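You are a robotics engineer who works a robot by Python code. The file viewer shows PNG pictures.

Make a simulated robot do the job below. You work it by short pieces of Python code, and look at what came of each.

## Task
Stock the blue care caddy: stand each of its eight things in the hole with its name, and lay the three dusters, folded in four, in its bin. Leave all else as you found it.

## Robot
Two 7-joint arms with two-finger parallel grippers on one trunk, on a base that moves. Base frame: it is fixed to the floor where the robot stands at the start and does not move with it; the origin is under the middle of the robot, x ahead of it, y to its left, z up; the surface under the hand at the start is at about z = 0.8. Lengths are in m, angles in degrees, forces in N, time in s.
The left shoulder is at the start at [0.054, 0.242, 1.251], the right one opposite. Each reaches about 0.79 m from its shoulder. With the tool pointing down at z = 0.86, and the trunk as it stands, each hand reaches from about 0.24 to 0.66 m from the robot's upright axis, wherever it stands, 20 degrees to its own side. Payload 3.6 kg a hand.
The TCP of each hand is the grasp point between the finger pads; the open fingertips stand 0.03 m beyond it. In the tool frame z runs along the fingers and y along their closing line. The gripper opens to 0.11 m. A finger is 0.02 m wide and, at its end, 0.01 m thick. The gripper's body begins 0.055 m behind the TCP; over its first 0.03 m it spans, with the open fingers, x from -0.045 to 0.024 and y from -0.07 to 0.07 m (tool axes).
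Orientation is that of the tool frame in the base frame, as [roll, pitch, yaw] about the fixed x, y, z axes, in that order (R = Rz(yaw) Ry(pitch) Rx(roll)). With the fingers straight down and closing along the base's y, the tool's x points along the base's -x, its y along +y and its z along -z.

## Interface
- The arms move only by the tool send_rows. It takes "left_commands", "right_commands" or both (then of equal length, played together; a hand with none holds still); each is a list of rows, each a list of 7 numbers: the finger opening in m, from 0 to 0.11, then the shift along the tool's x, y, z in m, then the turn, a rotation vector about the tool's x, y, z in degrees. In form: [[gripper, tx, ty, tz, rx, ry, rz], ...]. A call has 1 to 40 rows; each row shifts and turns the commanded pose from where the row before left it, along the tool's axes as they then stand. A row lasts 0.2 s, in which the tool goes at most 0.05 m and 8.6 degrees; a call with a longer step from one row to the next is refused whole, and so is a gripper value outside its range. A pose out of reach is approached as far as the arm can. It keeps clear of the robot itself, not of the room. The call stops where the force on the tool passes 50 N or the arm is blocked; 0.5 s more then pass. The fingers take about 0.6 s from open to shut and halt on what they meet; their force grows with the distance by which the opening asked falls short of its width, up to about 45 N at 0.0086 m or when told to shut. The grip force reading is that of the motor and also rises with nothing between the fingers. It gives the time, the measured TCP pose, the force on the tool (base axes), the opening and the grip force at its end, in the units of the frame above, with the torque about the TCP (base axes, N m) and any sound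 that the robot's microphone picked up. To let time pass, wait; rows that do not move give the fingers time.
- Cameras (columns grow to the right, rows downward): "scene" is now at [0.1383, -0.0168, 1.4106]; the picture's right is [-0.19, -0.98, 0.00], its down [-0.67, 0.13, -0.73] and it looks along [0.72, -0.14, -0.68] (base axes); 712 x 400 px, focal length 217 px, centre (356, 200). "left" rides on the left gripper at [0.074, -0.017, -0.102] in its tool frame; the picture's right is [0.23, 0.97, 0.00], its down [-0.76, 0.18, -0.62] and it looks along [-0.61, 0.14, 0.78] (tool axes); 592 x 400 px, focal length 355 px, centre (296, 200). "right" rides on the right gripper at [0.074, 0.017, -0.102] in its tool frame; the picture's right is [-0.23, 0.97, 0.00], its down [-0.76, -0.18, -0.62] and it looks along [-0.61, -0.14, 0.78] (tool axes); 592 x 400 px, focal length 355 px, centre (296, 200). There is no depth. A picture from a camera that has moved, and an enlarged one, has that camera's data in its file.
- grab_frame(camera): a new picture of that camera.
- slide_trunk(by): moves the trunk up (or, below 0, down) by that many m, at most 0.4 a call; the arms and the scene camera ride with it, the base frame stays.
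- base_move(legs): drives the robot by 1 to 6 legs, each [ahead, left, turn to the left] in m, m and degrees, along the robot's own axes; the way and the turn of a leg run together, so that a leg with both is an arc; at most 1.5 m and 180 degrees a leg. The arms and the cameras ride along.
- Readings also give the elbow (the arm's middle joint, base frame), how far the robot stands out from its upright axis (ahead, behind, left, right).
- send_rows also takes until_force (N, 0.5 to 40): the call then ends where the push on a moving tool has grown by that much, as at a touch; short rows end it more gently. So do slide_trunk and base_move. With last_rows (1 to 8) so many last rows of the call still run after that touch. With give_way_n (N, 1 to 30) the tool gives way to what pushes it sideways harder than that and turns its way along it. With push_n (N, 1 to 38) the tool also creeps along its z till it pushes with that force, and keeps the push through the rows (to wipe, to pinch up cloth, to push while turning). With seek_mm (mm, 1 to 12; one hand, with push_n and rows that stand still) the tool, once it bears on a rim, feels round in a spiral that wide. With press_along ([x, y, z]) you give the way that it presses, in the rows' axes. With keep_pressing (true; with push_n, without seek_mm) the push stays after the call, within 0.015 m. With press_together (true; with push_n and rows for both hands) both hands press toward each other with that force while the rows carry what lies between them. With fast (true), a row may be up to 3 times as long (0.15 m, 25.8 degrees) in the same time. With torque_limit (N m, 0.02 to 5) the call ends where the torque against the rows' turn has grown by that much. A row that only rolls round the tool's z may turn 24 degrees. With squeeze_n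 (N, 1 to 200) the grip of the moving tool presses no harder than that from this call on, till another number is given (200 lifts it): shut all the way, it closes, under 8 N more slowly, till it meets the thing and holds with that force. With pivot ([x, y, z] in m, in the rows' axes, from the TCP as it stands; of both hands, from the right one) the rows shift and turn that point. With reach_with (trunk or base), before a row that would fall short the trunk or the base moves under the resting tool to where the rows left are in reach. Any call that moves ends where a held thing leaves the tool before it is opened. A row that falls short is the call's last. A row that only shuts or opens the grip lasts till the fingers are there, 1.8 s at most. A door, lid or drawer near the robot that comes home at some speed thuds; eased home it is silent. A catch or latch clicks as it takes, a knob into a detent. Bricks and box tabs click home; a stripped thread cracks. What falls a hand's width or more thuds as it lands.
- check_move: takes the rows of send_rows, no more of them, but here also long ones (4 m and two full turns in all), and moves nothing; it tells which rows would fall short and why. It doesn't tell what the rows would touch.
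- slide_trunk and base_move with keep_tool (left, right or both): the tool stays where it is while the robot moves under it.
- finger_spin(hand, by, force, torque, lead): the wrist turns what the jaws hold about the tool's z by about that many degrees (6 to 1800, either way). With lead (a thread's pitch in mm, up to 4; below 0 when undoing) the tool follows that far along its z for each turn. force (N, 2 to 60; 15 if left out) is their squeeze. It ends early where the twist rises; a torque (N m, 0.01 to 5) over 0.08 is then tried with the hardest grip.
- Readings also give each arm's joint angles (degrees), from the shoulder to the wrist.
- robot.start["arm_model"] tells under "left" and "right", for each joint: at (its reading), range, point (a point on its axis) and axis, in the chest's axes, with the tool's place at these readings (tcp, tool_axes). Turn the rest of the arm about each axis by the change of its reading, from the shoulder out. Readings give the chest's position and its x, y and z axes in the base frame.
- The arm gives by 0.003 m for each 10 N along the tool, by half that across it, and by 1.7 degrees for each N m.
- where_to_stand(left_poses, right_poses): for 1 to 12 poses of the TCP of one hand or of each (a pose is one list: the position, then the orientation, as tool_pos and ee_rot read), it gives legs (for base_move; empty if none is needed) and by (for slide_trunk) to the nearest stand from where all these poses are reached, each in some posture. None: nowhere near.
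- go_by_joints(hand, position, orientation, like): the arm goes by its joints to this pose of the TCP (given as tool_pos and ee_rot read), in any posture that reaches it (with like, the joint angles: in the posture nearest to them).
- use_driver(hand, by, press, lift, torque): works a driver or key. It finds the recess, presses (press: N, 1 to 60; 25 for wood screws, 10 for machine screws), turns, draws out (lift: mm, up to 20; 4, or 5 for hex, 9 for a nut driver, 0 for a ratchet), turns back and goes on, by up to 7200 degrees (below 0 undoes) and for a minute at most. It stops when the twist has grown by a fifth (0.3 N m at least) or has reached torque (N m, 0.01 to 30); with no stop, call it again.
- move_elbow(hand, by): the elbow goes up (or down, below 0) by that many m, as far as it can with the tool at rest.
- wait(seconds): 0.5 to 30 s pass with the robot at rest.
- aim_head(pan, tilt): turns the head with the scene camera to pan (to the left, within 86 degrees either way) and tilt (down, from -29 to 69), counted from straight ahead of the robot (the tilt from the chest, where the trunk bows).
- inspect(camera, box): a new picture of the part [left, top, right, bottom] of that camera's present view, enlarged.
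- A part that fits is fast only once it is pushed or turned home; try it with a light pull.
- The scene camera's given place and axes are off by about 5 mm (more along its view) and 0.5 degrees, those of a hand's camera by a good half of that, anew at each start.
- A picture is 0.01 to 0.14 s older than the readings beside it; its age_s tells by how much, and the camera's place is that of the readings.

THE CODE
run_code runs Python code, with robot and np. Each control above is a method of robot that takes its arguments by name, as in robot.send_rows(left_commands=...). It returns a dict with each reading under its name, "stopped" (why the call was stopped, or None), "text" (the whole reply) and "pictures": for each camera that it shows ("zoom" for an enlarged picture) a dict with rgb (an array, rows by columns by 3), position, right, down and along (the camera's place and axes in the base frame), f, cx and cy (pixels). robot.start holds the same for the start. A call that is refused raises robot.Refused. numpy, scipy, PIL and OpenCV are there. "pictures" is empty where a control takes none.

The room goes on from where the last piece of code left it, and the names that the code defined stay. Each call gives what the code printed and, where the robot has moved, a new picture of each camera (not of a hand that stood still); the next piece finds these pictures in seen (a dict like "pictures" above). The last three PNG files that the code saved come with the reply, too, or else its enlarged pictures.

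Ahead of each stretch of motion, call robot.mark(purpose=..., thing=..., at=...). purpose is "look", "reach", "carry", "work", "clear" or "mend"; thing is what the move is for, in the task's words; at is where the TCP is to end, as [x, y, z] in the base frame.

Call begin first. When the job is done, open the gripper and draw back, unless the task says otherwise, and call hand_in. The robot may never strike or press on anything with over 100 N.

Request:
begin()

```text
The code runs in /workdir/runs/start0.
clock: 0.0
left_tool_pos: [0.4654, 0.0967, 1.2626]
left_ee_rot: [179.5, 0.0, 180.0]
left_wrist_force: [0.0, 0.0, 0.0]
left_ft_torque: [0.0, 0.0, 0.0]
left_gripper_width: 0.1099
left_grip_force: 0.2
left_joint angles: [127.7, 22.5, -98.9, 85.4, 159.6, -119.5, 102.7]
left_elbow: [0.309, 0.335, 1.407]
right_tool_pos: [0.3439, -0.2339, 1.3584]
right_ee_rot: [179.8, 0.2, 179.5]
right_wrist_force: [0.0, 0.0, 0.0]
right_ft_torque: [0.0, 0.0, 0.0]
right_gripper_width: 0.1099
right_grip_force: 0.1
right_joint angles: [152.9, 47.5, -105.3, 104.2, -97.6, 137.0, -172.7]
right_elbow: [0.185, -0.4528, 1.4421]
trunk travel left (down, up): [-0.366, 0.397]
robot x, y, heading: [-0.0014, -0.0034, -0.2]
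stands out: [0.52, 0.27, 0.4, 0.52]
chest position: [0.0348, -0.0001, 1.2528]
chest axes: [[0.9955, 0.0, -0.0951], [0.0, 1.0, 0.0001], [0.0951, -0.0001, 0.9955]]
head pan, tilt: [-11.2, 43.1]
at 0 s; pictures: scene, right, left
```

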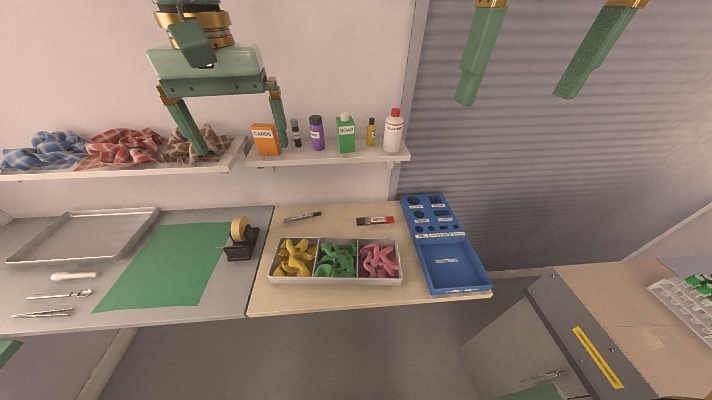

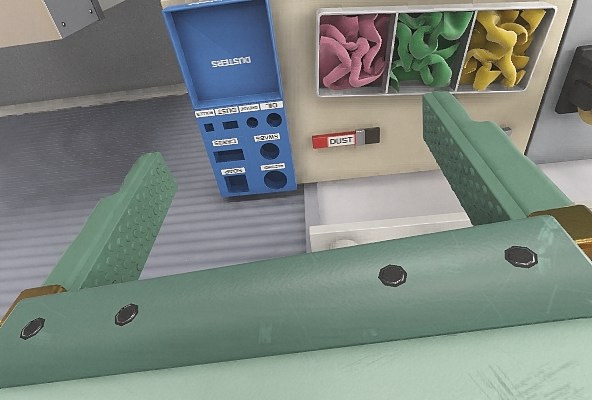

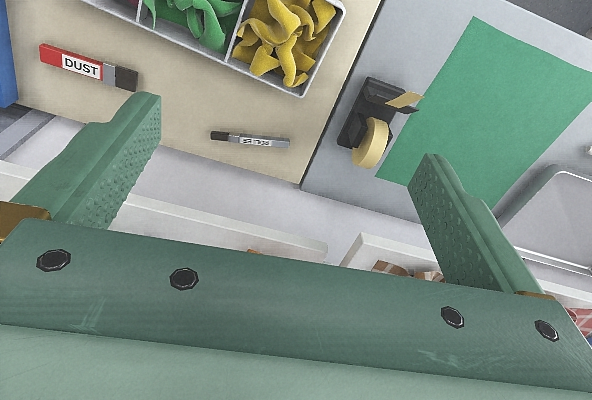

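```python
import json
print(robot.start.keys())
print(robot.start['arm_model'])
for k,v in robot.start['pictures'].items():
    print(k,{a:b for a,b in v.items() if a!='rgb'})
r=robot.inspect(camera='scene',box=[240,90,420,180])
r=robot.inspect(camera='scene',box=[380,180,520,310])
r=robot.inspect(camera='scene',box=[250,190,420,300])
print(r['text'])
```

```text
dict_keys(['stopped', 'text', 'clock', 'left_tool_pos', 'left_ee_rot', 'left_wrist_force', 'left_ft_torque', 'left_gripper_width', 'left_grip_force', 'left_joint angles', 'left_elbow', 'right_tool_pos', 'right_ee_rot', 'right_wrist_force', 'right_ft_torque', 'right_gripper_width', 'right_grip_force', 'right_joint angles', 'right_elbow', 'trunk travel left (down, up)', 'robot x, y, heading', 'stands out', 'chest position', 'chest axes', 'head pan, tilt', 'pictures', 'arm_model'])
{'left': {'at': [127.67, 22.55, -98.89, 85.39, 159.57, -119.49, 102.72], 'range': [[-66.0, 170.0], [-23.0, 147.0], [-147.0, 147.0], [2.0, 144.0], [-164.0, 164.0], [-164.0, 164.0], [-172.0, 172.0]], 'point': [[0.0194, 0.1738, 0.0002], [0.0194, 0.2418, 0.0002], [0.0878, 0.2777, 0.0531], [0.2589, 0.3348, 0.1796], [0.3208, 0.2671, 0.21], [0.4093, 0.0951, 0.2402], [0.4146, 0.0956, 0.1855]], 'axis': [[0.0, -1.0, 0.0001], [-0.6115, 0.0001, 0.7912], [-0.7308, -0.3835, -0.5647], [0.5573, 0.1427, -0.818], [-0.4517, 0.8787, -0.1545], [-0.8887, 0.186, 0.419], [-0.0955, -0.0094, 0.9954]], 'slides': [False, False, False, False, False, False, False], 'tcp': [0.4275, 0.0969, 0.0511], 'tool_axes': [[-0.9954, 0.0, -0.0955], [-0.0009, 1.0, 0.0094], [0.0955, 0.0094, -0.9954]]}, 'right': {'at': [152.88, 47.47, -105.26, 104.25, -97.58, 136.98, -172.7], 'range': [[-66.0, 170.0], [-23.0, 147.0], [-147.0, 147.0], [2.0, 144.0], [-164.0, 164.0], [-164.0, 164.0],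 [-172.0, 172.0]], 'point': [[0.0194, -0.1736, 0.0002], [0.0194, -0.2416, 0.0002], [0.0482, -0.3106, 0.0566], [0.1317, -0.4525, 0.203], [0.1873, -0.3937, 0.2558], [0.2784, -0.2344, 0.3242], [0.2839, -0.2341, 0.2695]], 'axis': [[0.0, -1.0, 0.0001], [0.8902, 0.0, -0.4555], [0.3079, -0.7369, 0.6019], [-0.7705, 0.178, 0.6121], [0.4652, 0.8135, 0.349], [-0.0534, 0.8618, -0.5044], [0.0988, 0.0041, -0.9951]], 'slides': [False, False, False, False, False, False, False], 'tcp': [0.2972, -0.2336, 0.1351], 'tool_axes': [[-0.9951, 0.0081, -0.0988], [0.0077, 1.0, 0.0049], [0.0988, 0.0041, -0.9951]]}}
scene {'position': array([ 0.1383, -0.0168,  1.4106]), 'right': array([-0.1946, -0.9809,  0.    ]), 'down': array([-0.6709,  0.1331, -0.7295]), 'along': array([ 0.7155, -0.142 , -0.684 ]), 'f': 216.6, 'cx': 356.0, 'cy': 200.0, 'age_s': 0.036}
right {'position': array([ 0.27  , -0.2168,  1.4609]), 'right': array([0.2346, 0.9721, 0.0054]), 'down': array([ 0.7584, -0.1865,  0.6245]), 'along': array([ 0.6081, -0.1425, -0.781 ]), 'f': 355.1, 'cx': 296.0, 'cy': 200.0, 'age_s': 0.021}
left {'position': array([0.3922, 0.0784, 1.3647]), 'right': array([-0.2278,  0.9737,  0.01  ]), 'down': array([0.7617, 0.1719, 0.6247]), 'along': array([ 0.6066,  0.1499, -0.7808]), 'f': 355.1, 'cx': 296.0, 'cy': 200.0, 'age_s': 0.023}
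3.64 times; it has an f, cx and cy of its own
at 0 s; pictures: 002_zoom.png, 003_zoom.png, 004_zoom.png
```

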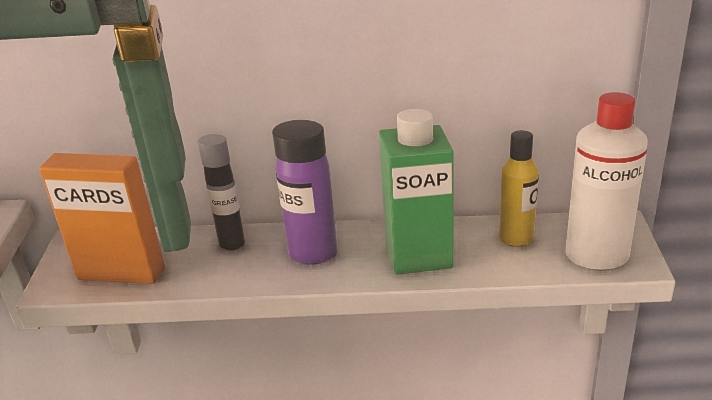

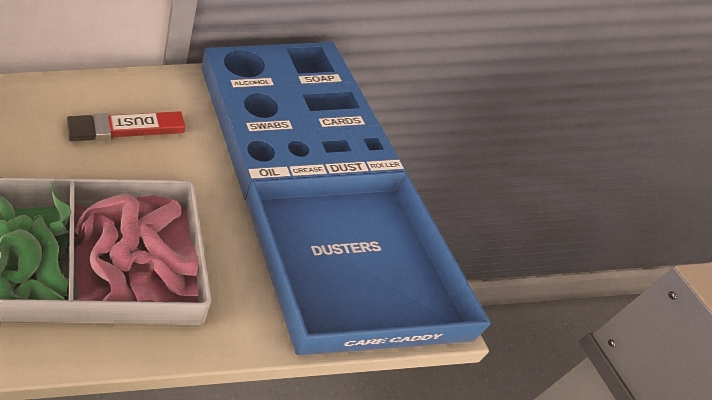

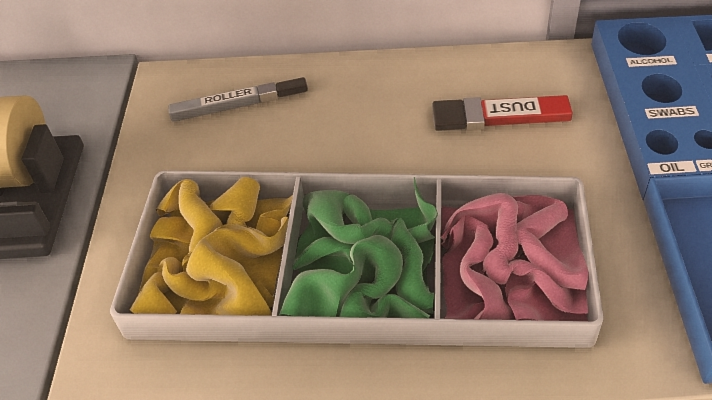

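```python
r=robot.inspect(camera='scene',box=[0,100,250,200])
r=robot.inspect(camera='scene',box=[0,190,280,350])
r=robot.inspect(camera='right',box=[150,0,400,210])
```

```text
at 0 s; pictures: 005_zoom.png, 006_zoom.png, 007_zoom.png
```

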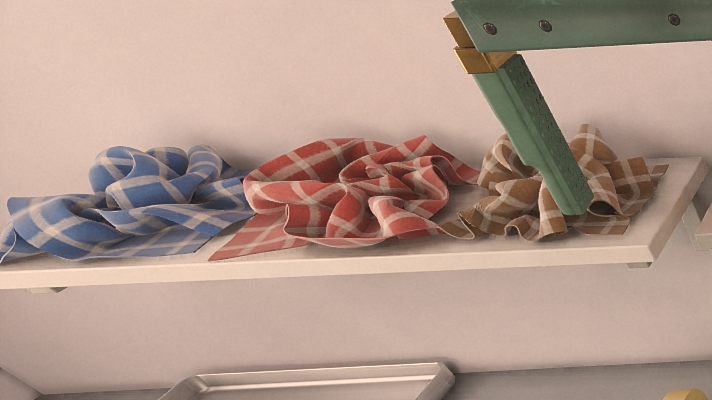

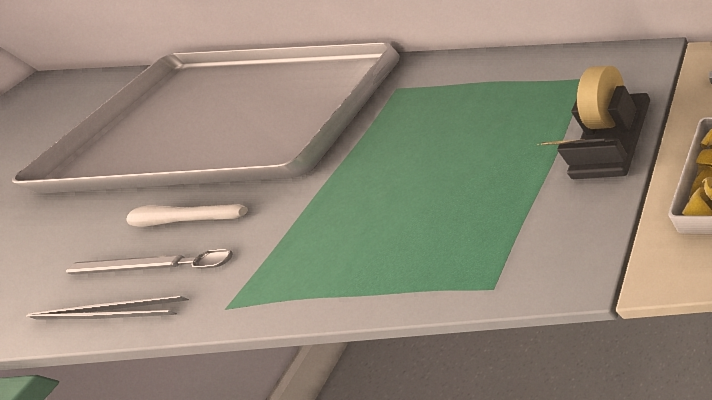

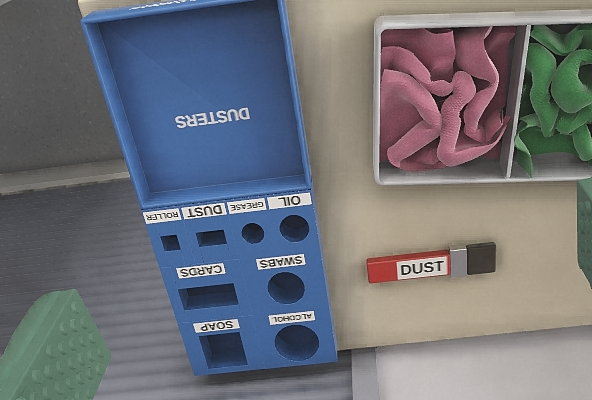

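```python
from PIL import Image, ImageDraw
from scipy.spatial.transform import Rotation as Rot
S0=robot.start['pictures']
def ray(P,u,v):
    d=np.array(P['along'])+np.array(P['right'])*(u-P['cx'])/P['f']+np.array(P['down'])*(v-P['cy'])/P['f']
    return np.array(P['position']),d/np.linalg.norm(d)
def onz(P,u,v,z):
    o,d=ray(P,u,v); return o+d*(z-o[2])/d[2]
def onx(P,u,v,x):
    o,d=ray(P,u,v); return o+d*(x-o[0])/d[0]
def tri(*obs):
    A=np.zeros((3,3));b=np.zeros(3);L=[]
    for P,u,v in obs:
        o,d=ray(P,u,v);M=np.eye(3)-np.outer(d,d);A+=M;b+=M@o;L.append((o,M))
    p=np.linalg.solve(A,b)
    return np.round(p,4),[round(float(np.linalg.norm(M@(p-o))),4) for o,M in L]
def proj(P,p):
    q=np.array(p)-np.array(P['position']);z=q@np.array(P['along'])
    return np.array([P['cx']+P['f']*(q@np.array(P['right']))/z,P['cy']+P['f']*(q@np.array(P['down']))/z])
def zoom(cam,box):
    return robot.inspect(camera=cam,box=box)['pictures']['zoom']
def show(P,name,s=2,pts=(),grid=0):
    im=Image.fromarray(P['rgb']).convert('RGB');im=im.resize((int(im.width*s),int(im.height*s)),Image.LANCZOS);d=ImageDraw.Draw(im)
    if grid:
        for x in range(0,P['rgb'].shape[1],grid):
            d.line([(x*s,0),(x*s,8)],fill=(255,255,0));d.text((x*s+2,8),str(x),fill=(255,255,0))
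        for y in range(0,P['rgb'].shape[0],grid):
            d.line([(0,y*s),(8,y*s)],fill=(255,255,0));d.text((10,y*s),str(y),fill=(255,255,0))
    for p in pts:
        u,v=proj(P,p)*s;d.ellipse([u-2,v-2,u+2,v+2],outline=(255,0,0),fill=(255,255,0))
    im.save(name)
Zs=zoom('scene',[390,185,480,245]);Zr=zoom('right',[185,95,315,205]);Zl=zoom('left',[0,0,330,200])
for Z in (Zs,Zr,Zl):print({a:b for a,b in Z.items() if a!='rgb'},Z['rgb'].shape)
```

```text
{'position': array([ 0.1383, -0.0168,  1.4106]), 'right': array([-0.1946, -0.9809,  0.    ]), 'down': array([-0.6709,  0.1331, -0.7295]), 'along': array([ 0.7155, -0.142 , -0.684 ]), 'f': 1443.9, 'cx': -170.7, 'cy': 100.0, 'age_s': 0.036} (400, 712, 3)
{'position': array([ 0.27  , -0.2168,  1.4609]), 'right': array([0.2346, 0.9721, 0.0054]), 'down': array([ 0.7584, -0.1865,  0.6245]), 'along': array([ 0.6081, -0.1425, -0.781 ]), 'f': 1291.3, 'cx': 463.3, 'cy': 381.8, 'age_s': 0.021} (400, 592, 3)
{'position': array([0.3922, 0.0784, 1.3647]), 'right': array([-0.2278,  0.9737,  0.01  ]), 'down': array([0.7617, 0.1719, 0.6247]), 'along': array([ 0.6066,  0.1499, -0.7808]), 'f': 637.1, 'cx': 531.0, 'cy': 358.8, 'age_s': 0.023} (400, 592, 3)
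at 0 s; pictures: 008_zoom.png, 009_zoom.png, 010_zoom.png
```

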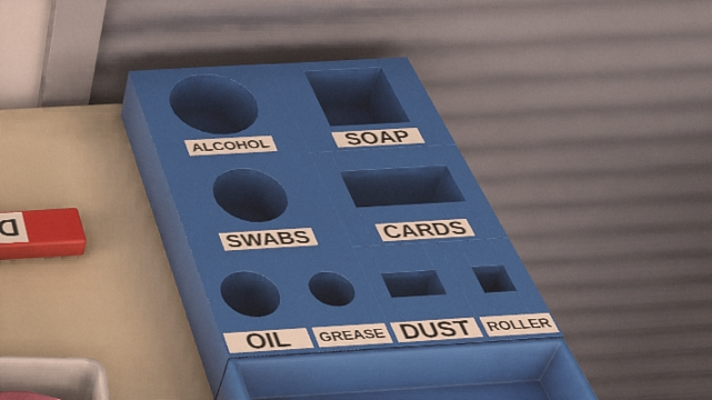

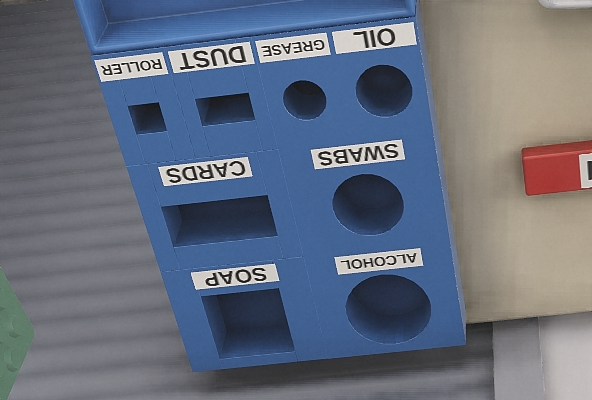

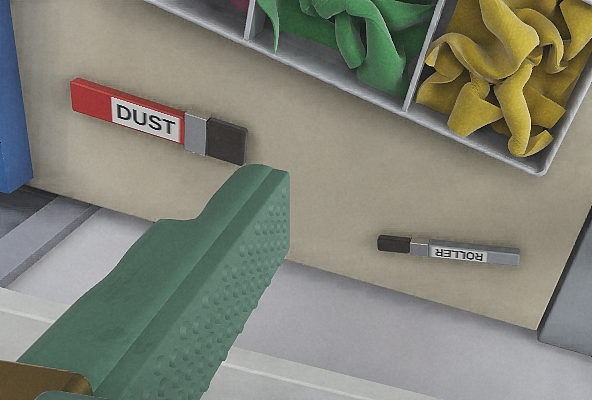

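```python
pairs={'alc':((213.5,103.5),(388.5,309)),'swabs':((250,195),(368,204)),'oil':((250,293),(384,90.5)),'grease':((332,288),(304.5,100)),
'soap_fl':((304,70),(294,352)),'soap_fr':((381,67),(219,359)),'soap_nl':((330,125),(282,287)),'soap_nr':((410,122),(201,296)),
'cards_fl':((341,171),(277,235)),'cards_fr':((446,165),(174,247)),'cards_nl':((356,207),(269,195)),'cards_nr':((466,202),(162,206)),
'dust_fl':((382,273),(255,120)),'dust_fr':((435,270),(203,126)),'dust_nl':((391,297),(249,93)),'dust_nr':((446,294),(195,98)),
'rol_fl':((472,267),(166,130)),'rol_fr':((503,265),(136,134)),'rol_nl':((485,293),(159,102)),'rol_nr':((517,291),(128,105)),
'c_fl':((129,71),(466,345)),'c_fr':((408,57),(192,371))}
for k,(a,b) in pairs.items():print(k,*tri((Zs,*a),(Zr,*b)))
s,R_,L_=S0['scene'],S0['right'],S0['left']
show(s,'s.png',2.5,grid=50)
```

```text
alc [ 0.7033 -0.3628  0.8228] [0.0023, 0.0023]
swabs [ 0.63   -0.3545  0.8224] [0.0022, 0.0022]
oil [ 0.5646 -0.3265  0.8223] [0.0022, 0.0022]
grease [ 0.5595 -0.3697  0.8225] [0.002, 0.002]
soap_fl [ 0.7216 -0.4289  0.8219] [0.0023, 0.0023]
soap_fr [ 0.7155 -0.4762  0.8218] [0.002, 0.002]
soap_nl [ 0.669  -0.4189  0.8278] [0.0017, 0.0017]
soap_nr [ 0.6672 -0.4699  0.8222] [0.0018, 0.0018]
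cards_fl [ 0.6361 -0.4111  0.8243] [0.0019, 0.0019]
cards_fr [ 0.6302 -0.4725  0.823 ] [0.0018, 0.0018]
cards_nl [ 0.61   -0.4073  0.8234] [0.0016, 0.0016]
cards_nr [ 0.6025 -0.4692  0.8225] [0.0014, 0.0014]
dust_fl [ 0.5639 -0.3996  0.823 ] [0.0016, 0.0016]
dust_fr [ 0.5609 -0.4285  0.8222] [0.0016, 0.0016]
dust_nl [ 0.5488 -0.3977  0.8215] [0.0018, 0.0018]
dust_nr [ 0.5447 -0.4267  0.8218] [0.002, 0.002]
rol_fl [ 0.5585 -0.4488  0.8225] [0.0019, 0.0019]
rol_fr [ 0.5569 -0.4658  0.8222] [0.0018, 0.0018]
rol_nl [ 0.5418 -0.4466  0.8219] [0.0015, 0.0015]
rol_nr [ 0.5393 -0.4632  0.8226] [0.0016, 0.0016]
c_fl [ 0.7416 -0.3239  0.8219] [0.002, 0.002]
c_fr [ 0.7189 -0.4952  0.8237] [0.0019, 0.0019]
at 0 s; pictures: s.png
```

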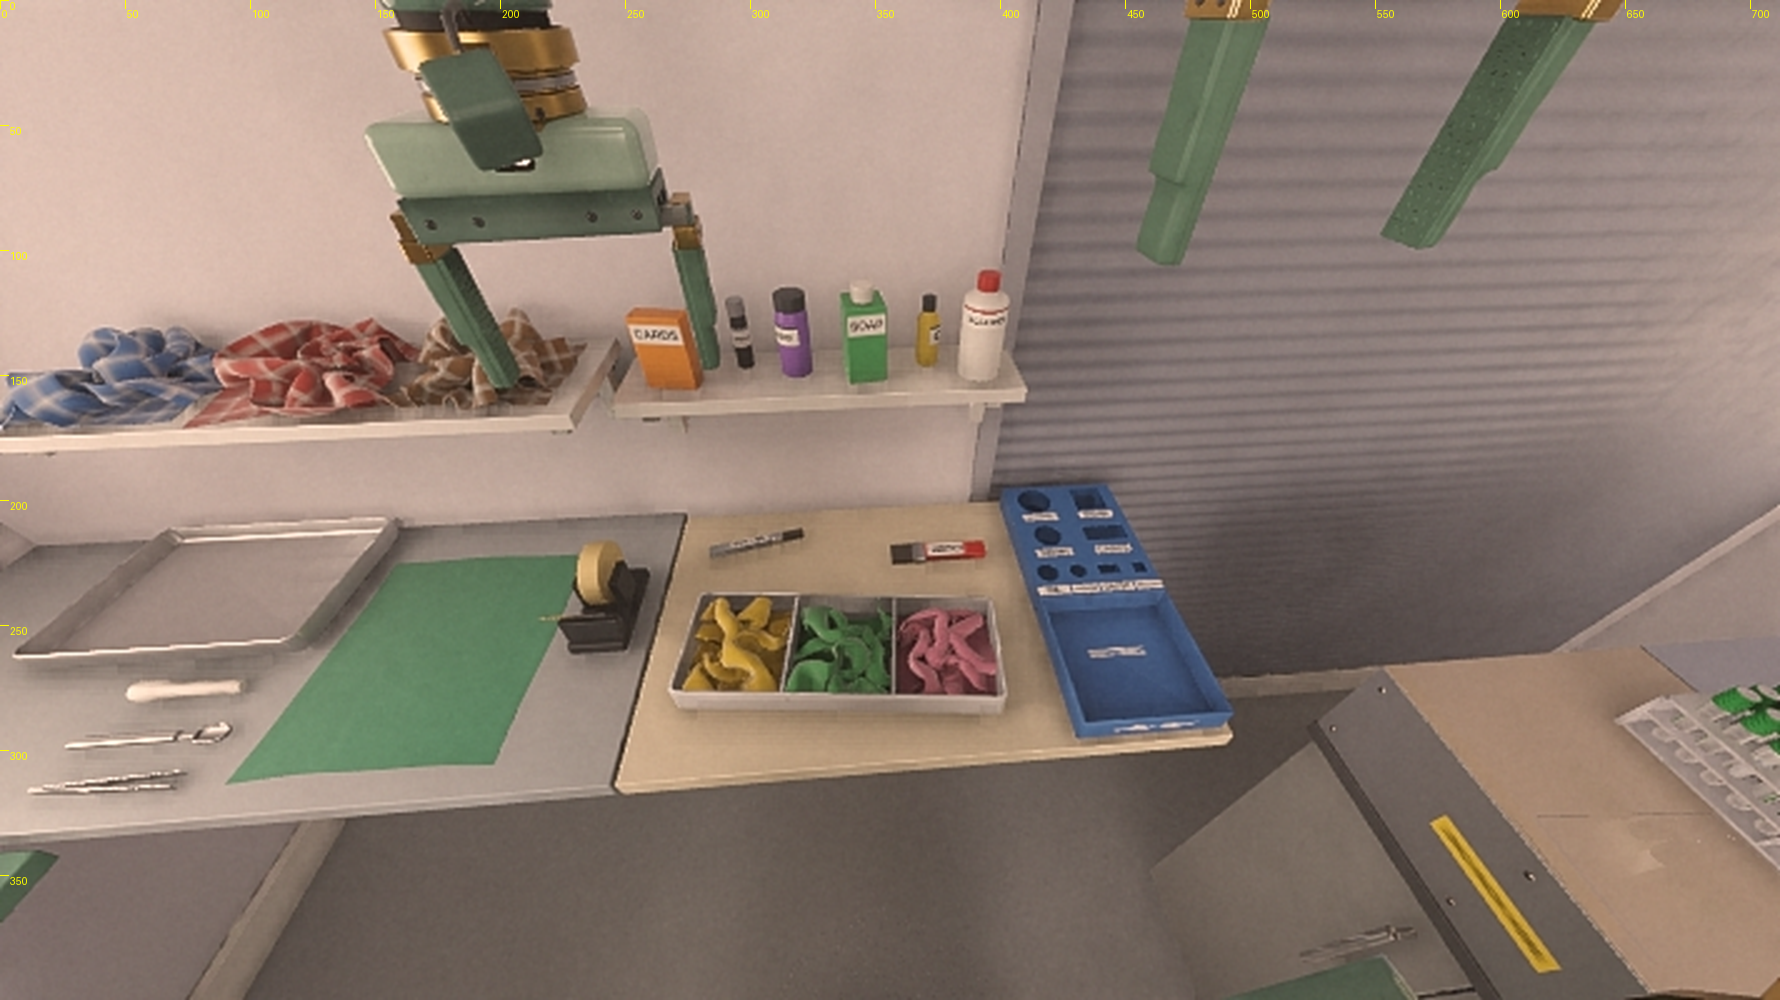

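```python
Za=zoom('scene',[240,195,418,295]);Zb=zoom('right',[280,0,592,211]);Zc=zoom('scene',[400,225,507,305])
```

```text
at 0 s; pictures: 011_zoom.png, 012_zoom.png, 013_zoom.png
```

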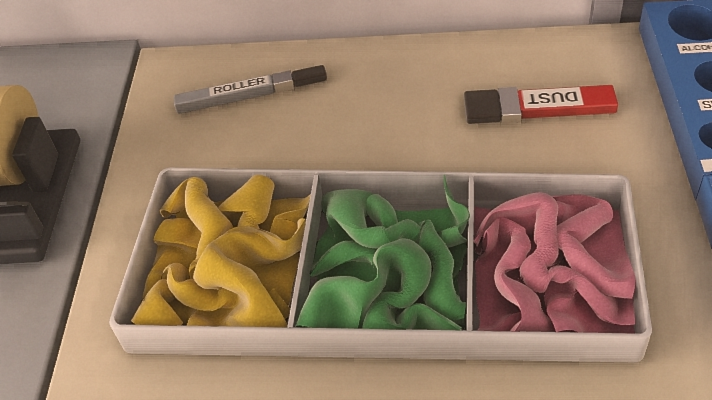

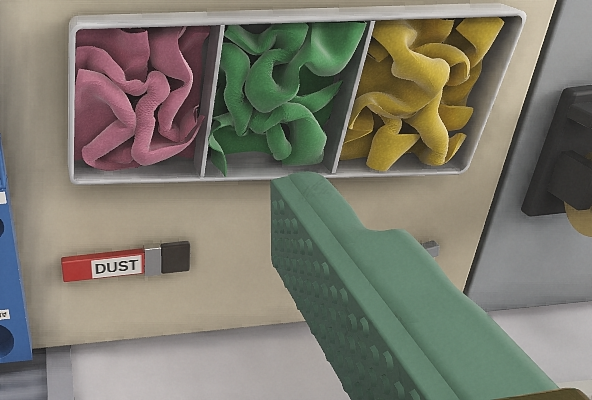

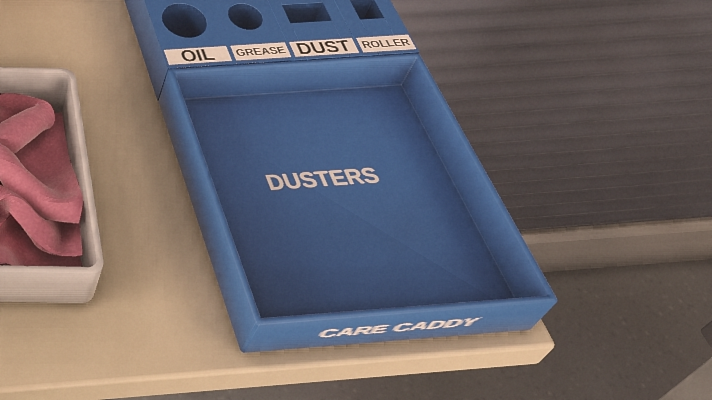

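```python
print('div1 far',tri((Za,316,175),(Zb,333,173),(Zl,407,112)))
print('div1 near',tri((Za,291,327),(Zb,371,21)))
print('div2 far',tri((Za,471,175),(Zb,202,176),(Zl,247,38)))
print('div2 near',tri((Za,470,331),(Zb,223,25)))
print('tray fl',tri((Za,163,171),(Zb,464,171),(Zl,543,174)))
print('tray nl',tri((Za,111,324),(Zb,524,13)))
print('tray fr',tri((Za,627,178),(Zb,71,182)))
print('tray nr',tri((Za,650,333),(Zb,71,18)))
print('table fl',tri((Za,141,48),(Zl,536,329)))
print('dust black near',tri((Za,467,117),(Zb,188,242),(Zl,248,128)))
print('dust black far',tri((Za,465,92),(Zb,189,268),(Zl,244,163)))
print('dust red near',tri((Za,618,105),(Zb,61,259),(Zl,72,80)))
print('dust red far',tri((Za,613,85),(Zb,64,281),(Zl,71,108)))
print('roller label', tri((Za,209,88),(Zl,488,263)), tri((Za,270,75),(Zl,430,258)))
print('roller ends', tri((Za,176,101),(Zl,519,258)), tri((Za,325,71),(Zl,379,243)))
for z in (0.78,0.79,0.80):
  print(z,'table', [np.round(onz(s,u/2.5,v/2.5,z),3) for u,v in [(687,518),(615,780),(1232,730),(1000,503)]])
print('bin',[np.round(onz(Zc,u,v,0.822),3) for u,v in [(165,68),(420,53),(556,299),(247,322)]])
print('bin floor',[np.round(onz(Zc,u,v,0.795),3) for u,v in [(186,100),(402,85)]])
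print('bin floor tri', tri((Zc,186,100),(Zr,388,14)),tri((Zc,402,85),(Zr,106,35)))
print('DUSTERS D', tri((Zc,266,184),(S0['right'],150+(250-58)/1.905, 114/1.905)))
```

```text
div1 far (array([0.5861, 0.0184, 0.8226]), [0.0048, 0.0042, 0.0064])
div1 near (array([0.4594, 0.0445, 0.8192]), [0.0033, 0.0033])
div2 far (array([ 0.5567, -0.1072,  0.8275]), [0.0055, 0.0044, 0.0069])
div2 near (array([ 0.4311, -0.0809,  0.8215]), [0.0022, 0.0022])
tray fl (array([0.6114, 0.1412, 0.8272]), [0.0047, 0.0049, 0.0067])
tray nl (array([0.4829, 0.1696, 0.8245]), [0.0045, 0.0045])
tray fr (array([ 0.5369, -0.2354,  0.8224]), [0.0021, 0.0021])
tray nr (array([ 0.3952, -0.2047,  0.8357]), [0.0056, 0.0056])
table fl (array([0.7751, 0.1758, 0.8215]), [0.003, 0.003])
dust black near (array([ 0.6432, -0.1217,  0.795 ]), [0.0073, 0.0052, 0.0085])
dust black far (array([ 0.6751, -0.1253,  0.7958]), [0.0057, 0.0037, 0.0069])
dust red near (array([ 0.6314, -0.2625,  0.7958]), [0.0057, 0.0035, 0.0056])
dust red far (array([ 0.6551, -0.265 ,  0.7997]), [0.0043, 0.0031, 0.0056])
roller label (array([0.7082, 0.1112, 0.8222]), [0.0036, 0.0036]) (array([0.7178, 0.0559, 0.818 ]), [0.0032, 0.0032])
roller ends (array([0.6929, 0.1388, 0.8276]), [0.0036, 0.0036]) (array([0.7136, 0.0055, 0.8167]), [0.0038, 0.0038])
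0.78 table [array([0.82 , 0.188, 0.78 ]), array([0.416, 0.236, 0.78 ]), array([ 0.333, -0.464,  0.78 ]), array([ 0.754, -0.329,  0.78 ])]
0.79 table [array([0.81 , 0.185, 0.79 ]), array([0.412, 0.232, 0.79 ]), array([ 0.33 , -0.457,  0.79 ]), array([ 0.745, -0.324,  0.79 ])]
0.8 table [array([0.799, 0.182, 0.8  ]), array([0.407, 0.228, 0.8  ]), array([ 0.327, -0.45 ,  0.8  ]), array([ 0.735, -0.319,  0.8  ])]
bin [array([ 0.531, -0.297,  0.822]), array([ 0.509, -0.471,  0.822]), array([ 0.338, -0.449,  0.822]), array([ 0.36 , -0.274,  0.822])]
bin floor [array([ 0.521, -0.313,  0.795]), array([ 0.503, -0.464,  0.795])]
bin floor tri (array([ 0.5399, -0.3239,  0.7692]), [0.0033, 0.0033]) (array([ 0.5144, -0.4771,  0.7766]), [0.0001, 0.0001])
DUSTERS D (array([ 0.4543, -0.3426,  0.7855]), [0.0013, 0.0013])
at 0 s; pictures: none, as the robot has not moved
```

```python
Zd=zoom('scene',[235,105,342,175]);Ze=zoom('scene',[320,100,427,170]);Zf=zoom('left',[200,200,400,300]);Zg=zoom('right',[280,190,430,280])
show(Zd,'a.png',1.5,grid=50);show(Ze,'b.png',1.5,grid=50)
Image.fromarray(np.vstack([Zf['rgb'],Zg['rgb']])).save('c.png')
```

```text
at 0 s; pictures: a.png, b.png, c.png
```

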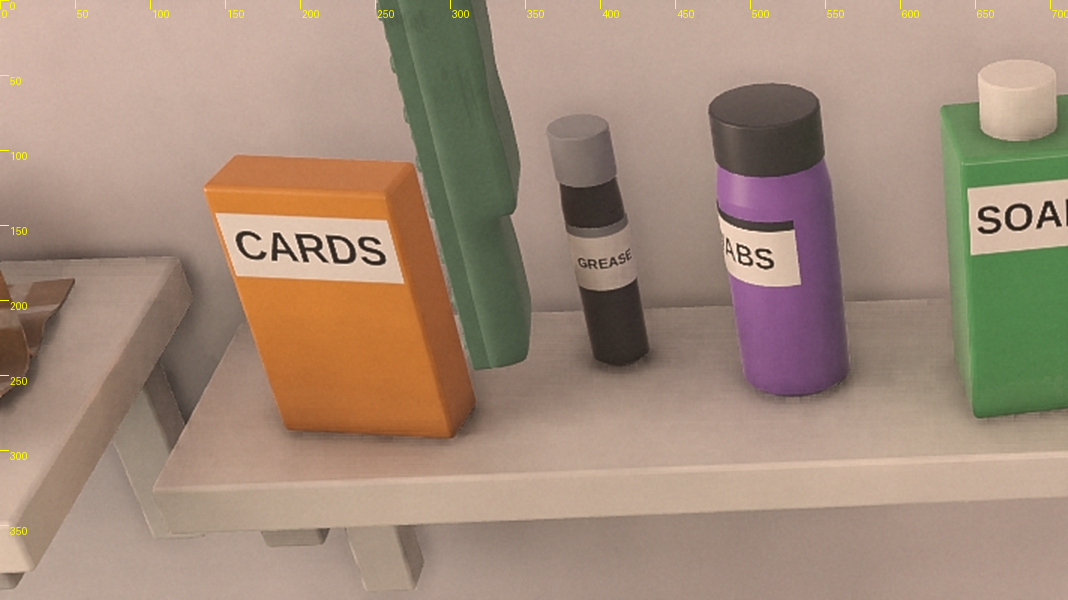

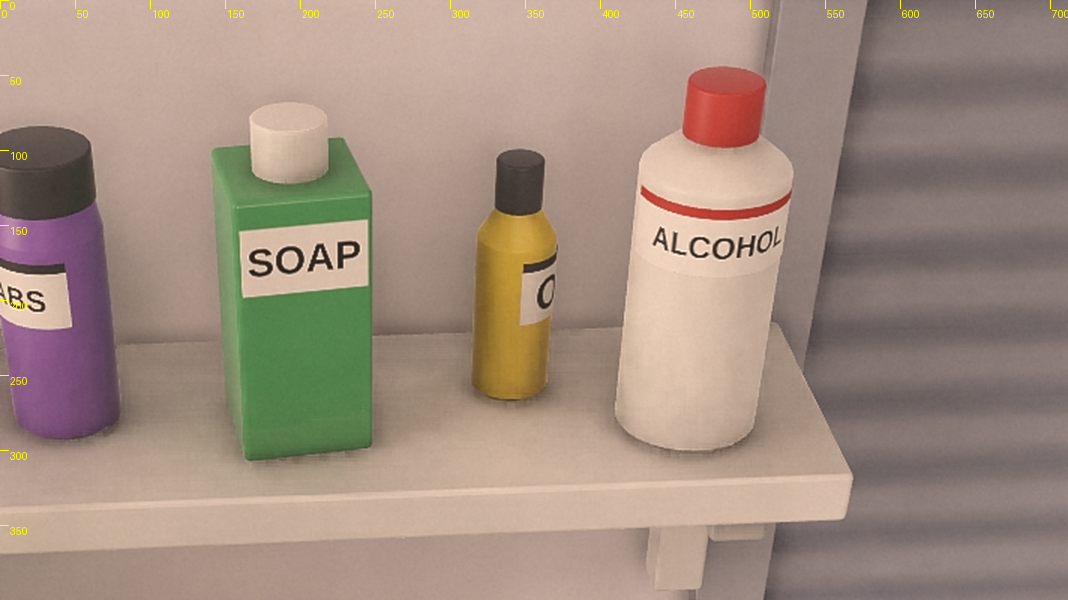

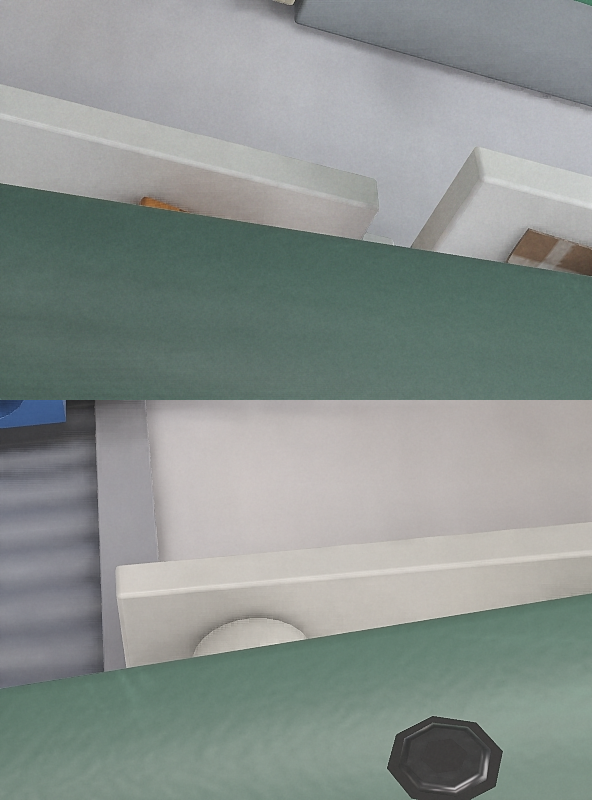

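```python
print('shelf L top',tri((Zd,154/1.5,488/1.5),(Zf,378,209)),'bot',tri((Zd,168/1.5,531/1.5),(Zf,377,180)))
print('shelf R top',tri((Ze,851/1.5,473/1.5),(Zg,118,197)),'bot',tri((Ze,843/1.5,517/1.5),(Zg,117,167)))
for z in (1.04,1.06,1.08):
  print(z,[np.round(onz(Z,u/1.5,v/1.5,z),3) for Z,u,v in [(Zd,154,488),(Ze,851,473),(Ze,778,324),(Zd,243,320)]])
```

```text
shelf L top (array([0.6679, 0.1792, 1.095 ]), [0.0024, 0.0024]) bot (array([0.6687, 0.1805, 1.0789]), [0.0023, 0.0023])
shelf R top (array([ 0.6454, -0.2814,  1.0724]), [0.0028, 0.0028]) bot (array([ 0.6453, -0.2814,  1.0551]), [0.0025, 0.0025])
1.04 [array([0.761, 0.211, 1.04 ]), array([ 0.698, -0.306,  1.04 ]), array([ 0.815, -0.32 ,  1.04 ]), array([0.884, 0.197, 1.04 ])]
1.06 [array([0.727, 0.198, 1.06 ]), array([ 0.668, -0.291,  1.06 ]), array([ 0.779, -0.304,  1.06 ]), array([0.844, 0.185, 1.06 ])]
1.08 [array([0.694, 0.186, 1.08 ]), array([ 0.638, -0.275,  1.08 ]), array([ 0.742, -0.287,  1.08 ]), array([0.803, 0.174, 1.08 ])]
at 0 s; pictures: none, as the robot has not moved
```

```python
import time
TH=np.radians(-7.0)
ED=np.array([np.cos(TH),np.sin(TH),0]);EW=np.array([-np.sin(TH),np.cos(TH),0]);EZ=np.array([0,0,1.])
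def T(d,w,z): return ED*d+EW*w+EZ*z
def iT(p): return np.round([p@ED,p@EW,p[2]],4)
ZS=1.07
def cyl(Z,uc,vfront,wpx,top):
    f=onz(Z,uc/1.5,vfront/1.5,ZS)
    q=(f-Z['position'])@Z['along']; dia=wpx/1.5/Z['f']*q
    h=f-Z['position'];h[2]=0;h/=np.linalg.norm(h)
    c=f+h*dia/2
    o,d=ray(Z,top[0]/1.5,top[1]/1.5); t=((c-o)[:2]@d[:2])/(d[:2]@d[:2]); tp=o+t*d
    return iT(c),round(dia,4),iT(tp)
print('alc',cyl(Ze,686,450,140,(727,80)))
print('oil',cyl(Ze,509,399,75,(521,158)))
print('swabs',cyl(Zd,797,396,104,(764,104)))
print('grease',cyl(Zd,622,365,55,(578,127)))
print('soap',[iT(onz(Ze,u/1.5,v/1.5,ZS)) for u,v in [(246,460),(371,446)]])
print('cards',[iT(onz(Zd,u/1.5,v/1.5,ZS)) for u,v in [(286,429),(453,437),(474,404)]])
for z in (1.15,1.16,1.17,1.18):
  print(z,'soap top',[iT(onz(Ze,u/1.5,v/1.5,z)) for u,v in [(236,206),(371,189),(343,139),(213,149)]])
  print(z,'cards top',[iT(onz(Zd,u/1.5,v/1.5,z)) for u,v in [(205,188),(387,196),(414,163),(237,156)]])
for k,(a,b) in pairs.items():print(k,iT(tri((Zs,*a),(Zr,*b))[0]))
print('brush',[iT(onz(Za,u,v,0.797)) for u,v in [(467,117),(465,92),(618,105),(613,85)]])
print('roller',[iT(onz(Za,u,v,0.797)) for u,v in [(176,101),(325,71)]])
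print('tray',[iT(onz(Za,u,v,0.823)) for u,v in [(163,171),(111,324),(650,333),(627,178)]])
```

```text
alc (array([ 0.7253, -0.1536,  1.07  ]), np.float64(0.049), array([ 0.7258, -0.1518,  1.1884]))
oil (array([ 0.7549, -0.0919,  1.07  ]), np.float64(0.0273), array([ 0.7549, -0.0918,  1.1532]))
swabs (array([0.7434, 0.0708, 1.07  ]), np.float64(0.0367), array([0.7436, 0.0691, 1.1665]))
grease (array([0.7612, 0.1349, 1.07  ]), np.float64(0.0199), array([0.7615, 0.1337, 1.1534]))
soap [array([0.7063, 0.0064, 1.07  ]), array([ 0.7124, -0.0376,  1.07  ])]
cards [array([0.7161, 0.2431, 1.07  ]), array([0.7066, 0.1848, 1.07  ]), array([0.728 , 0.1814, 1.07  ])]
1.15 soap top [array([0.7313, 0.0051, 1.15  ]), array([ 0.7412, -0.0399,  1.15  ]), array([ 0.7833, -0.033 ,  1.15  ]), array([0.778 , 0.0123, 1.15  ])]
1.15 cards top [array([0.7307, 0.2483, 1.15  ]), array([0.7205, 0.1888, 1.15  ]), array([0.7448, 0.1852, 1.15  ]), array([0.7546, 0.2445, 1.15  ])]
1.16 soap top [array([0.7086, 0.0049, 1.16  ]), array([ 0.7181, -0.0384,  1.16  ]), array([ 0.7586, -0.0317,  1.16  ]), array([0.7535, 0.0119, 1.16  ])]
1.16 cards top [array([0.708 , 0.2387, 1.16  ]), array([0.6982, 0.1816, 1.16  ]), array([0.7216, 0.1781, 1.16  ]), array([0.731 , 0.2352, 1.16  ])]
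1.17 soap top [array([0.6859, 0.0047, 1.17  ]), array([ 0.695 , -0.0369,  1.17  ]), array([ 0.7339, -0.0305,  1.17  ]), array([0.729 , 0.0114, 1.17  ])]
1.17 cards top [array([0.6853, 0.2292, 1.17  ]), array([0.6759, 0.1744, 1.17  ]), array([0.6983, 0.171 , 1.17  ]), array([0.7074, 0.2258, 1.17  ])]
1.18 soap top [array([0.6632, 0.0045, 1.18  ]), array([ 0.6719, -0.0353,  1.18  ]), array([ 0.7092, -0.0292,  1.18  ]), array([0.7045, 0.0109, 1.18  ])]
1.18 cards top [array([0.6626, 0.2197, 1.18  ]), array([0.6536, 0.1671, 1.18  ]), array([0.6751, 0.1639, 1.18  ]), array([0.6838, 0.2164, 1.18  ])]
alc [ 0.7423 -0.2744  0.8228]
swabs [ 0.6685 -0.2751  0.8224]
oil [ 0.6002 -0.2553  0.8223]
grease [ 0.6004 -0.2988  0.8225]
soap_fl [ 0.7685 -0.3378  0.8219]
soap_fr [ 0.7682 -0.3855  0.8218]
soap_nl [ 0.7151 -0.3342  0.8278]
soap_nr [ 0.7195 -0.3851  0.8222]
cards_fl [ 0.6815 -0.3305  0.8243]
cards_fr [ 0.6831 -0.3922  0.823 ]
cards_nl [ 0.6551 -0.3299  0.8234]
cards_nr [ 0.6552 -0.3923  0.8225]
dust_fl [ 0.6084 -0.3279  0.823 ]
dust_fr [ 0.6089 -0.3569  0.8222]
dust_nl [ 0.5932 -0.3279  0.8215]
dust_nr [ 0.5926 -0.3571  0.8218]
rol_fl [ 0.609  -0.3774  0.8225]
rol_fr [ 0.6095 -0.3945  0.8222]
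rol_nl [ 0.5922 -0.3772  0.8219]
rol_nr [ 0.5917 -0.394   0.8226]
c_fl [ 0.7755 -0.2311  0.8219]
c_fr [ 0.7739 -0.4039  0.8237]
brush [array([ 0.6609, -0.0411,  0.797 ]), array([ 0.692 , -0.0416,  0.797 ]), array([ 0.6651, -0.1834,  0.797 ]), array([ 0.6905, -0.1838,  0.797 ])]
roller [array([0.7007, 0.2306, 0.797 ]), array([0.7294, 0.0924, 0.797 ])]
tray [array([0.5987, 0.2186, 0.823 ]), array([0.4632, 0.2317, 0.823 ]), array([ 0.4278, -0.1547,  0.823 ]), array([ 0.5631, -0.1668,  0.823 ])]
at 0 s; pictures: none, as the robot has not moved
```

```python
from scipy.optimize import least_squares
from scipy.spatial.transform import Slerp
AM=robot.start['arm_model']
ST=dict(robot.start)
def upd(r):
    for k,v in r.items():
        if k not in('pictures',): ST[k]=v
    return r
def pose(h): return np.array(ST[h+'_tool_pos'],float),Rot.from_euler('xyz',ST[h+'_ee_rot'],degrees=True).as_matrix()
def eul(R): return [float(a) for a in Rot.from_matrix(R).as_euler('xyz',degrees=True)]
def P6(p,R): return [float(a) for a in p]+eul(R)
def Rz(a): return Rot.from_euler('z',a,degrees=True).as_matrix()
def Ry(a): return Rot.from_euler('y',a,degrees=True).as_matrix()
def Rx(a): return Rot.from_euler('x',a,degrees=True).as_matrix()
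R0=np.diag([-1.,1,-1])
def ori(yaw=0,tilt=0,roll=0):
    "yaw in table frame of the way the tool leans toward; tilt from straight down; roll about tool z"
    return Rz(np.degrees(TH)+yaw)@Ry(-tilt)@R0@Rz(roll)
def chest(): return np.array(ST['chest position']),np.array(ST['chest axes']).T
def fk(h,q,ch=None):
    m=AM[h];Rm=np.eye(3);t=np.zeros(3);pts=[]
    for i in range(7):
        p=np.array(m['point'][i]);a=np.array(m['axis'][i]);a=a/np.linalg.norm(a)
        pts.append(Rm@p+t)
        Ri=Rot.from_rotvec(a*np.radians(q[i]-m['at'][i])).as_matrix()
        t=Rm@(p-Ri@p)+t;Rm=Rm@Ri
    tcp=Rm@np.array(m['tcp'])+t;Rt=Rm@np.array(m['tool_axes']).T
    c,C=ch if ch is not None else chest()
    return C@tcp+c,C@Rt,[C@p+c for p in pts]
for h in('left','right'):
    p,R,pts=fk(h,ST[h+'_joint angles']);print(p,pose(h)[0],eul(R),pts[3],ST[h+'_elbow'])
def ik(h,p,R,q0,ch=None,w=0.002):
    lo,hi=np.array(AM[h]['range']).T
    q0=np.clip(q0,lo+1e-3,hi-1e-3)
    def f(q):
        a,B,_=fk(h,q,ch)
        return np.r_[(a-p)*10,Rot.from_matrix(B@R.T).as_rotvec()*2,np.radians(q-q0)*w]
    r=least_squares(f,q0,bounds=(lo,hi),x_scale=30,max_nfev=60)
    return r.x,np.linalg.norm(r.fun[:3])/10,np.degrees(np.linalg.norm(r.fun[3:6])/2)
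def path(p0,Rs,g0,wps,v=0.04,wdeg=7.5,blend=0.04,ease=True,n=None):
    "wps: list of (p,R,g); corners rounded; returns list of (p,R,g)"
    P=[np.array(p0)]+[np.array(w[0],float) for w in wps];RR=[Rs]+[w[1] for w in wps];G=[g0]+[w[2] for w in wps]
    L=[max(np.linalg.norm(P[i+1]-P[i])/v,np.degrees(Rot.from_matrix(RR[i].T@RR[i+1]).magnitude())/wdeg,1e-3) for i in range(len(wps))]
    s=np.r_[0,np.cumsum(L)];sl=Slerp(s,Rot.from_matrix(np.array(RR)));P=np.array(P)
    lin=lambda t:np.array([np.interp(t,s,P[:,k]) for k in range(3)])
    def at(t):
        for i in range(1,len(s)-1):
            b=min(blend/v,L[i-1]/2,L[i]/2)
            if abs(t-s[i])<b:
                u=(t-s[i]+b)/(2*b)
                return (1-u)**2*lin(s[i]-b)+2*u*(1-u)*P[i]+u*u*lin(s[i]+b)
        return lin(t)
    N=n or max(1,int(np.ceil(s[-1]+(1.0 if ease and s[-1]>1 else 0))))
    wts=np.ones(N)
    if ease and N>2: wts[0]=0.55;wts[-1]=0.45
    ts=np.minimum(np.cumsum(wts)/wts.sum()*s[-1],s[-1])
    return [(at(t),sl(t).as_matrix(),float(np.interp(t,s,G))) for t in ts]
def torows(p,R,seq):
    rows=[]
    for q,Q,g in seq:
        rows.append([float(np.clip(g,0,0.11))]+[float(a) for a in R.T@(q-p)]+[float(a) for a in np.degrees(Rot.from_matrix(R.T@Q).as_rotvec())]);p,R=q,Q
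    return rows
GR={'left':0.11,'right':0.11}
def brief(r,hs=('left','right')):
    print('t',r.get('clock'),'stopped',r.get('stopped'))
    for h in hs:
        print(h,'T',iT(np.array(r[h+'_tool_pos'])),'rot',r[h+'_ee_rot'],'F',r[h+'_wrist_force'],'w',r[h+'_gripper_width'],'gf',r[h+'_grip_force'],'q',r[h+'_joint angles'],'el',iT(np.array(r[h+'_elbow'])))
    extra=[l for l in r['text'].split('\n') if not any(l.startswith(k) for k in ('left_','right_','clock','trunk travel','robot x','stands out','chest','head pan','at '))]
    if extra:print(extra)
def mkrows(h,wps,**kw):
    p,R=pose(h);return torows(p,R,path(p,R,GR[h],wps,**kw))
LAST={}
def send(rowsd,quiet=False,**opt):
    n=max(len(v) for v in rowsd.values())
    for h,v in rowsd.items():
        while len(v)<n:v.append([v[-1][0],0,0,0,0,0,0])
    for i in range(0,n,40):
        r=upd(robot.send_rows(**{h+'_commands':v[i:i+40] for h,v in rowsd.items()},**opt))
        LAST.update(r['pictures'])
        if r['stopped']:break
    for h,v in rowsd.items():GR[h]=v[-1][0]
    if not quiet:brief(r,list(rowsd))
    return r
def move(h,wps,v=0.04,wdeg=7.5,blend=0.04,hold=0,**opt):
    rows=mkrows(h,wps,v=v,wdeg=wdeg,blend=blend)
    rows+=[[rows[-1][0],0,0,0,0,0,0]]*hold
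    return send({h:rows},**opt)
def check(h,wps,**kw):
    print(robot.check_move(**{h+'_commands':mkrows(h,wps,**kw)[:40]})['text'])
def grip(h,g,n=1,**opt): return send({h:[[g,0,0,0,0,0,0] for _ in range(n)]},**opt)
def mark(purpose,thing,p): robot.mark(purpose=purpose,thing=thing,at=[float(a) for a in p])
poses=[P6(T(0.725,-0.153,1.15),ori(0,30)),P6(T(0.72,0.21,1.14),ori(-9,30)),P6(T(0.76,0.135,1.13),ori(0,30)),P6(T(0.743,-0.36,0.87),ori(0,30)),P6(T(0.743,-0.275,0.87),ori(0,30)),P6(T(0.6,-0.385,0.87),ori(0,45)),P6(T(0.715,0.14,0.81),ori(79,45)),P6(T(0.676,-0.09,0.81),ori(-90,45))]
print(robot.where_to_stand(right_poses=poses)['text'])
print(robot.where_to_stand(right_poses=poses[:6])['text'])
```

```text
[0.46501527 0.09649009 1.26310091] [0.4654 0.0967 1.2626] [179.42067198821024, 0.023377355941274443, 179.9253020124018] [0.30960423 0.33442162 1.40717649] [0.309, 0.335, 1.407]
[ 0.34367406 -0.23401316  1.35911827] [ 0.3439 -0.2339  1.3584] [179.7229882001359, 0.21033899843018422, 179.4450966952004] [ 0.18510093 -0.45274519  1.44225529] [0.185, -0.4528, 1.4421]
legs: [[0.225, 0.15, 0.0]]
by: -0.1
legs: [[0.225, 0.15, 0.0]]
by: -0.1
at 0 s; pictures: scene
```

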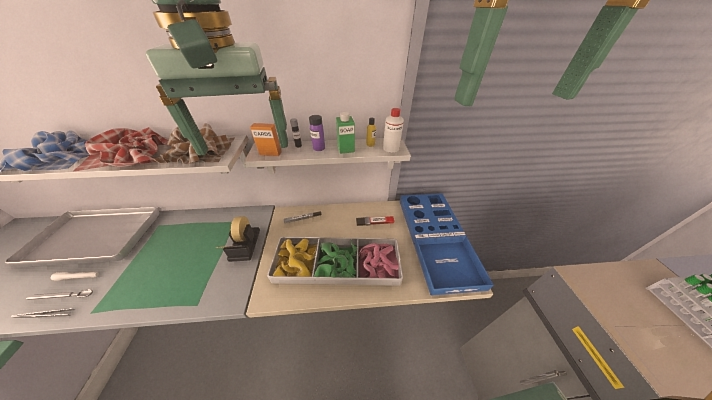

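```python
c0,C0=chest()
def stand(d,w,dz,yaw=0):
    Rb=Rz(np.degrees(TH)+yaw);return Rb@c0+T(d,w,dz),Rb@C0
tests={'alc':(T(0.725,-0.153,1.16),ori(0,30)),'oil':(T(0.755,-0.09,1.14),ori(0,30)),'cards':(T(0.72,0.21,1.14),ori(-9,30)),'grease':(T(0.76,0.135,1.14),ori(0,30)),'hsoap':(T(0.743,-0.36,0.86),ori(0,30)),'halc':(T(0.743,-0.275,0.87),ori(0,30)),'hrol':(T(0.6,-0.385,0.87),ori(0,45)),'rol':(T(0.715,0.14,0.81),ori(79,45)),'dust':(T(0.676,-0.09,0.81),ori(-90,45))}
rng=np.random.default_rng(0)
def sols(h,p,R,ch=None,n=10):
    lo,hi=np.array(AM[h]['range']).T;out=[]
    for i in range(n):
        q0=np.array(ST[h+'_joint angles']) if i==0 else lo+(hi-lo)*rng.random(7)
        q,e,a=ik(h,p,R,q0,ch);out.append((e+a/500,q))
    return sorted(out,key=lambda t:t[0])
for st in [(0.12,-0.03,-0.1),(0.16,-0.03,-0.1),(0.16,0.03,-0.1),(0.2,0.05,-0.1)]:
    ch=stand(*st);print(st)
    for k,(p,R) in tests.items():
        e,q=sols('right',p,R,ch,3)[0];print('  ',k,round(e,3),np.round(q))
```

```text
(0.12, -0.03, -0.1)
   alc 0.0 [ 123.   23. -101.   78. -118.   93. -153.]
   oil 0.0 [ 119.   10. -102.   64. -117.   91. -153.]
   cards 0.093 [ 113.  -23.  -90.   42. -130.   87. -131.]
   grease 0.051 [ 112.  -23.  -90.   30. -127.   87. -152.]
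   hsoap 0.0 [ 112.   35. -147.   80. -101.   29. -134.]
   halc 0.0 [  96.   38. -113.   83. -130.   57. -136.]
   hrol 0.0 [115. -16. 144. 121. 130.  73.  24.]
   rol 0.049 [ 73. -23. 147.   2. -83. -59. -72.]
   dust 0.021 [  75.  -23. -104.   16. -164.  121.  -88.]
(0.16, -0.03, -0.1)
   alc 0.0 [ 125.   28.  -99.   90. -120.   96. -147.]
   oil 0.0 [ 121.   15. -100.   77. -120.   94. -145.]
   cards 0.078 [ 115.  -23.  -90.   47. -130.   93. -129.]
   grease 0.03 [ 114.  -23.  -90.   35. -129.   94. -150.]
   hsoap 0.0 [  92.   54. -108.   92. -133.   56. -142.]
   halc 0.0 [  99.   42. -117.   95. -135.   58. -127.]
   hrol 0.0 [ 38.  81. -61. 129.  37. -59.  87.]
   rol 0.042 [  91.  -10. -132.   61.  -90.    5. -172.]
   dust 0.0 [  81.  -22. -129.   28. -136.  122.  -79.]
(0.16, 0.03, -0.1)
   alc 0.0 [ 126.   36. -101.   93. -119.   95. -152.]
   oil 0.0 [ 121.   25. -100.   83. -120.   93. -148.]
   cards 0.034 [ 116.  -23.  -90.   43. -133.  102. -137.]
   grease 0.0 [ 120.  -20. -105.   36. -111.   93. -153.]
   hsoap 0.0 [-57. 147.  10.  87.  96. -10.  55.]
   halc 0.0 [117. -18. 147.  94. -59. -38. -82.]
   hrol 0.0 [  96.   88. -121.  123.   35.  -42.   82.]
   rol 0.0 [  93.   -7. -140.   53. -164.  -26.  -80.]
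   dust 0.0 [  85.   -6. -122.   51. -144.  123.  -72.]
(0.2, 0.05, -0.1)
   alc 0.0 [ 128.   43. -101.  104. -120.   97. -149.]
   oil 0.0 [ 123.   32. -100.   96. -122.   95. -144.]
   cards 0.005 [ 118.  -23.  -90.   47. -134.  111. -137.]
   grease 0.0 [ 122.   -8. -100.   61. -117.   96. -140.]
   hsoap 0.0 [  31.   50.  -20.   96. -160.   89.  172.]
   halc 0.0 [  31.    1.   14.  103.   45. -123.   29.]
   hrol 0.0 [ 125.  103. -147.  127. -160.   43. -138.]
   rol 0.0 [ 101.   -5. -147.   71. -131.  -17. -113.]
   dust 0.0 [  86.    3. -117.   70. -152.  130.  -65.]
at 0 s; pictures: none, as the robot has not moved
```

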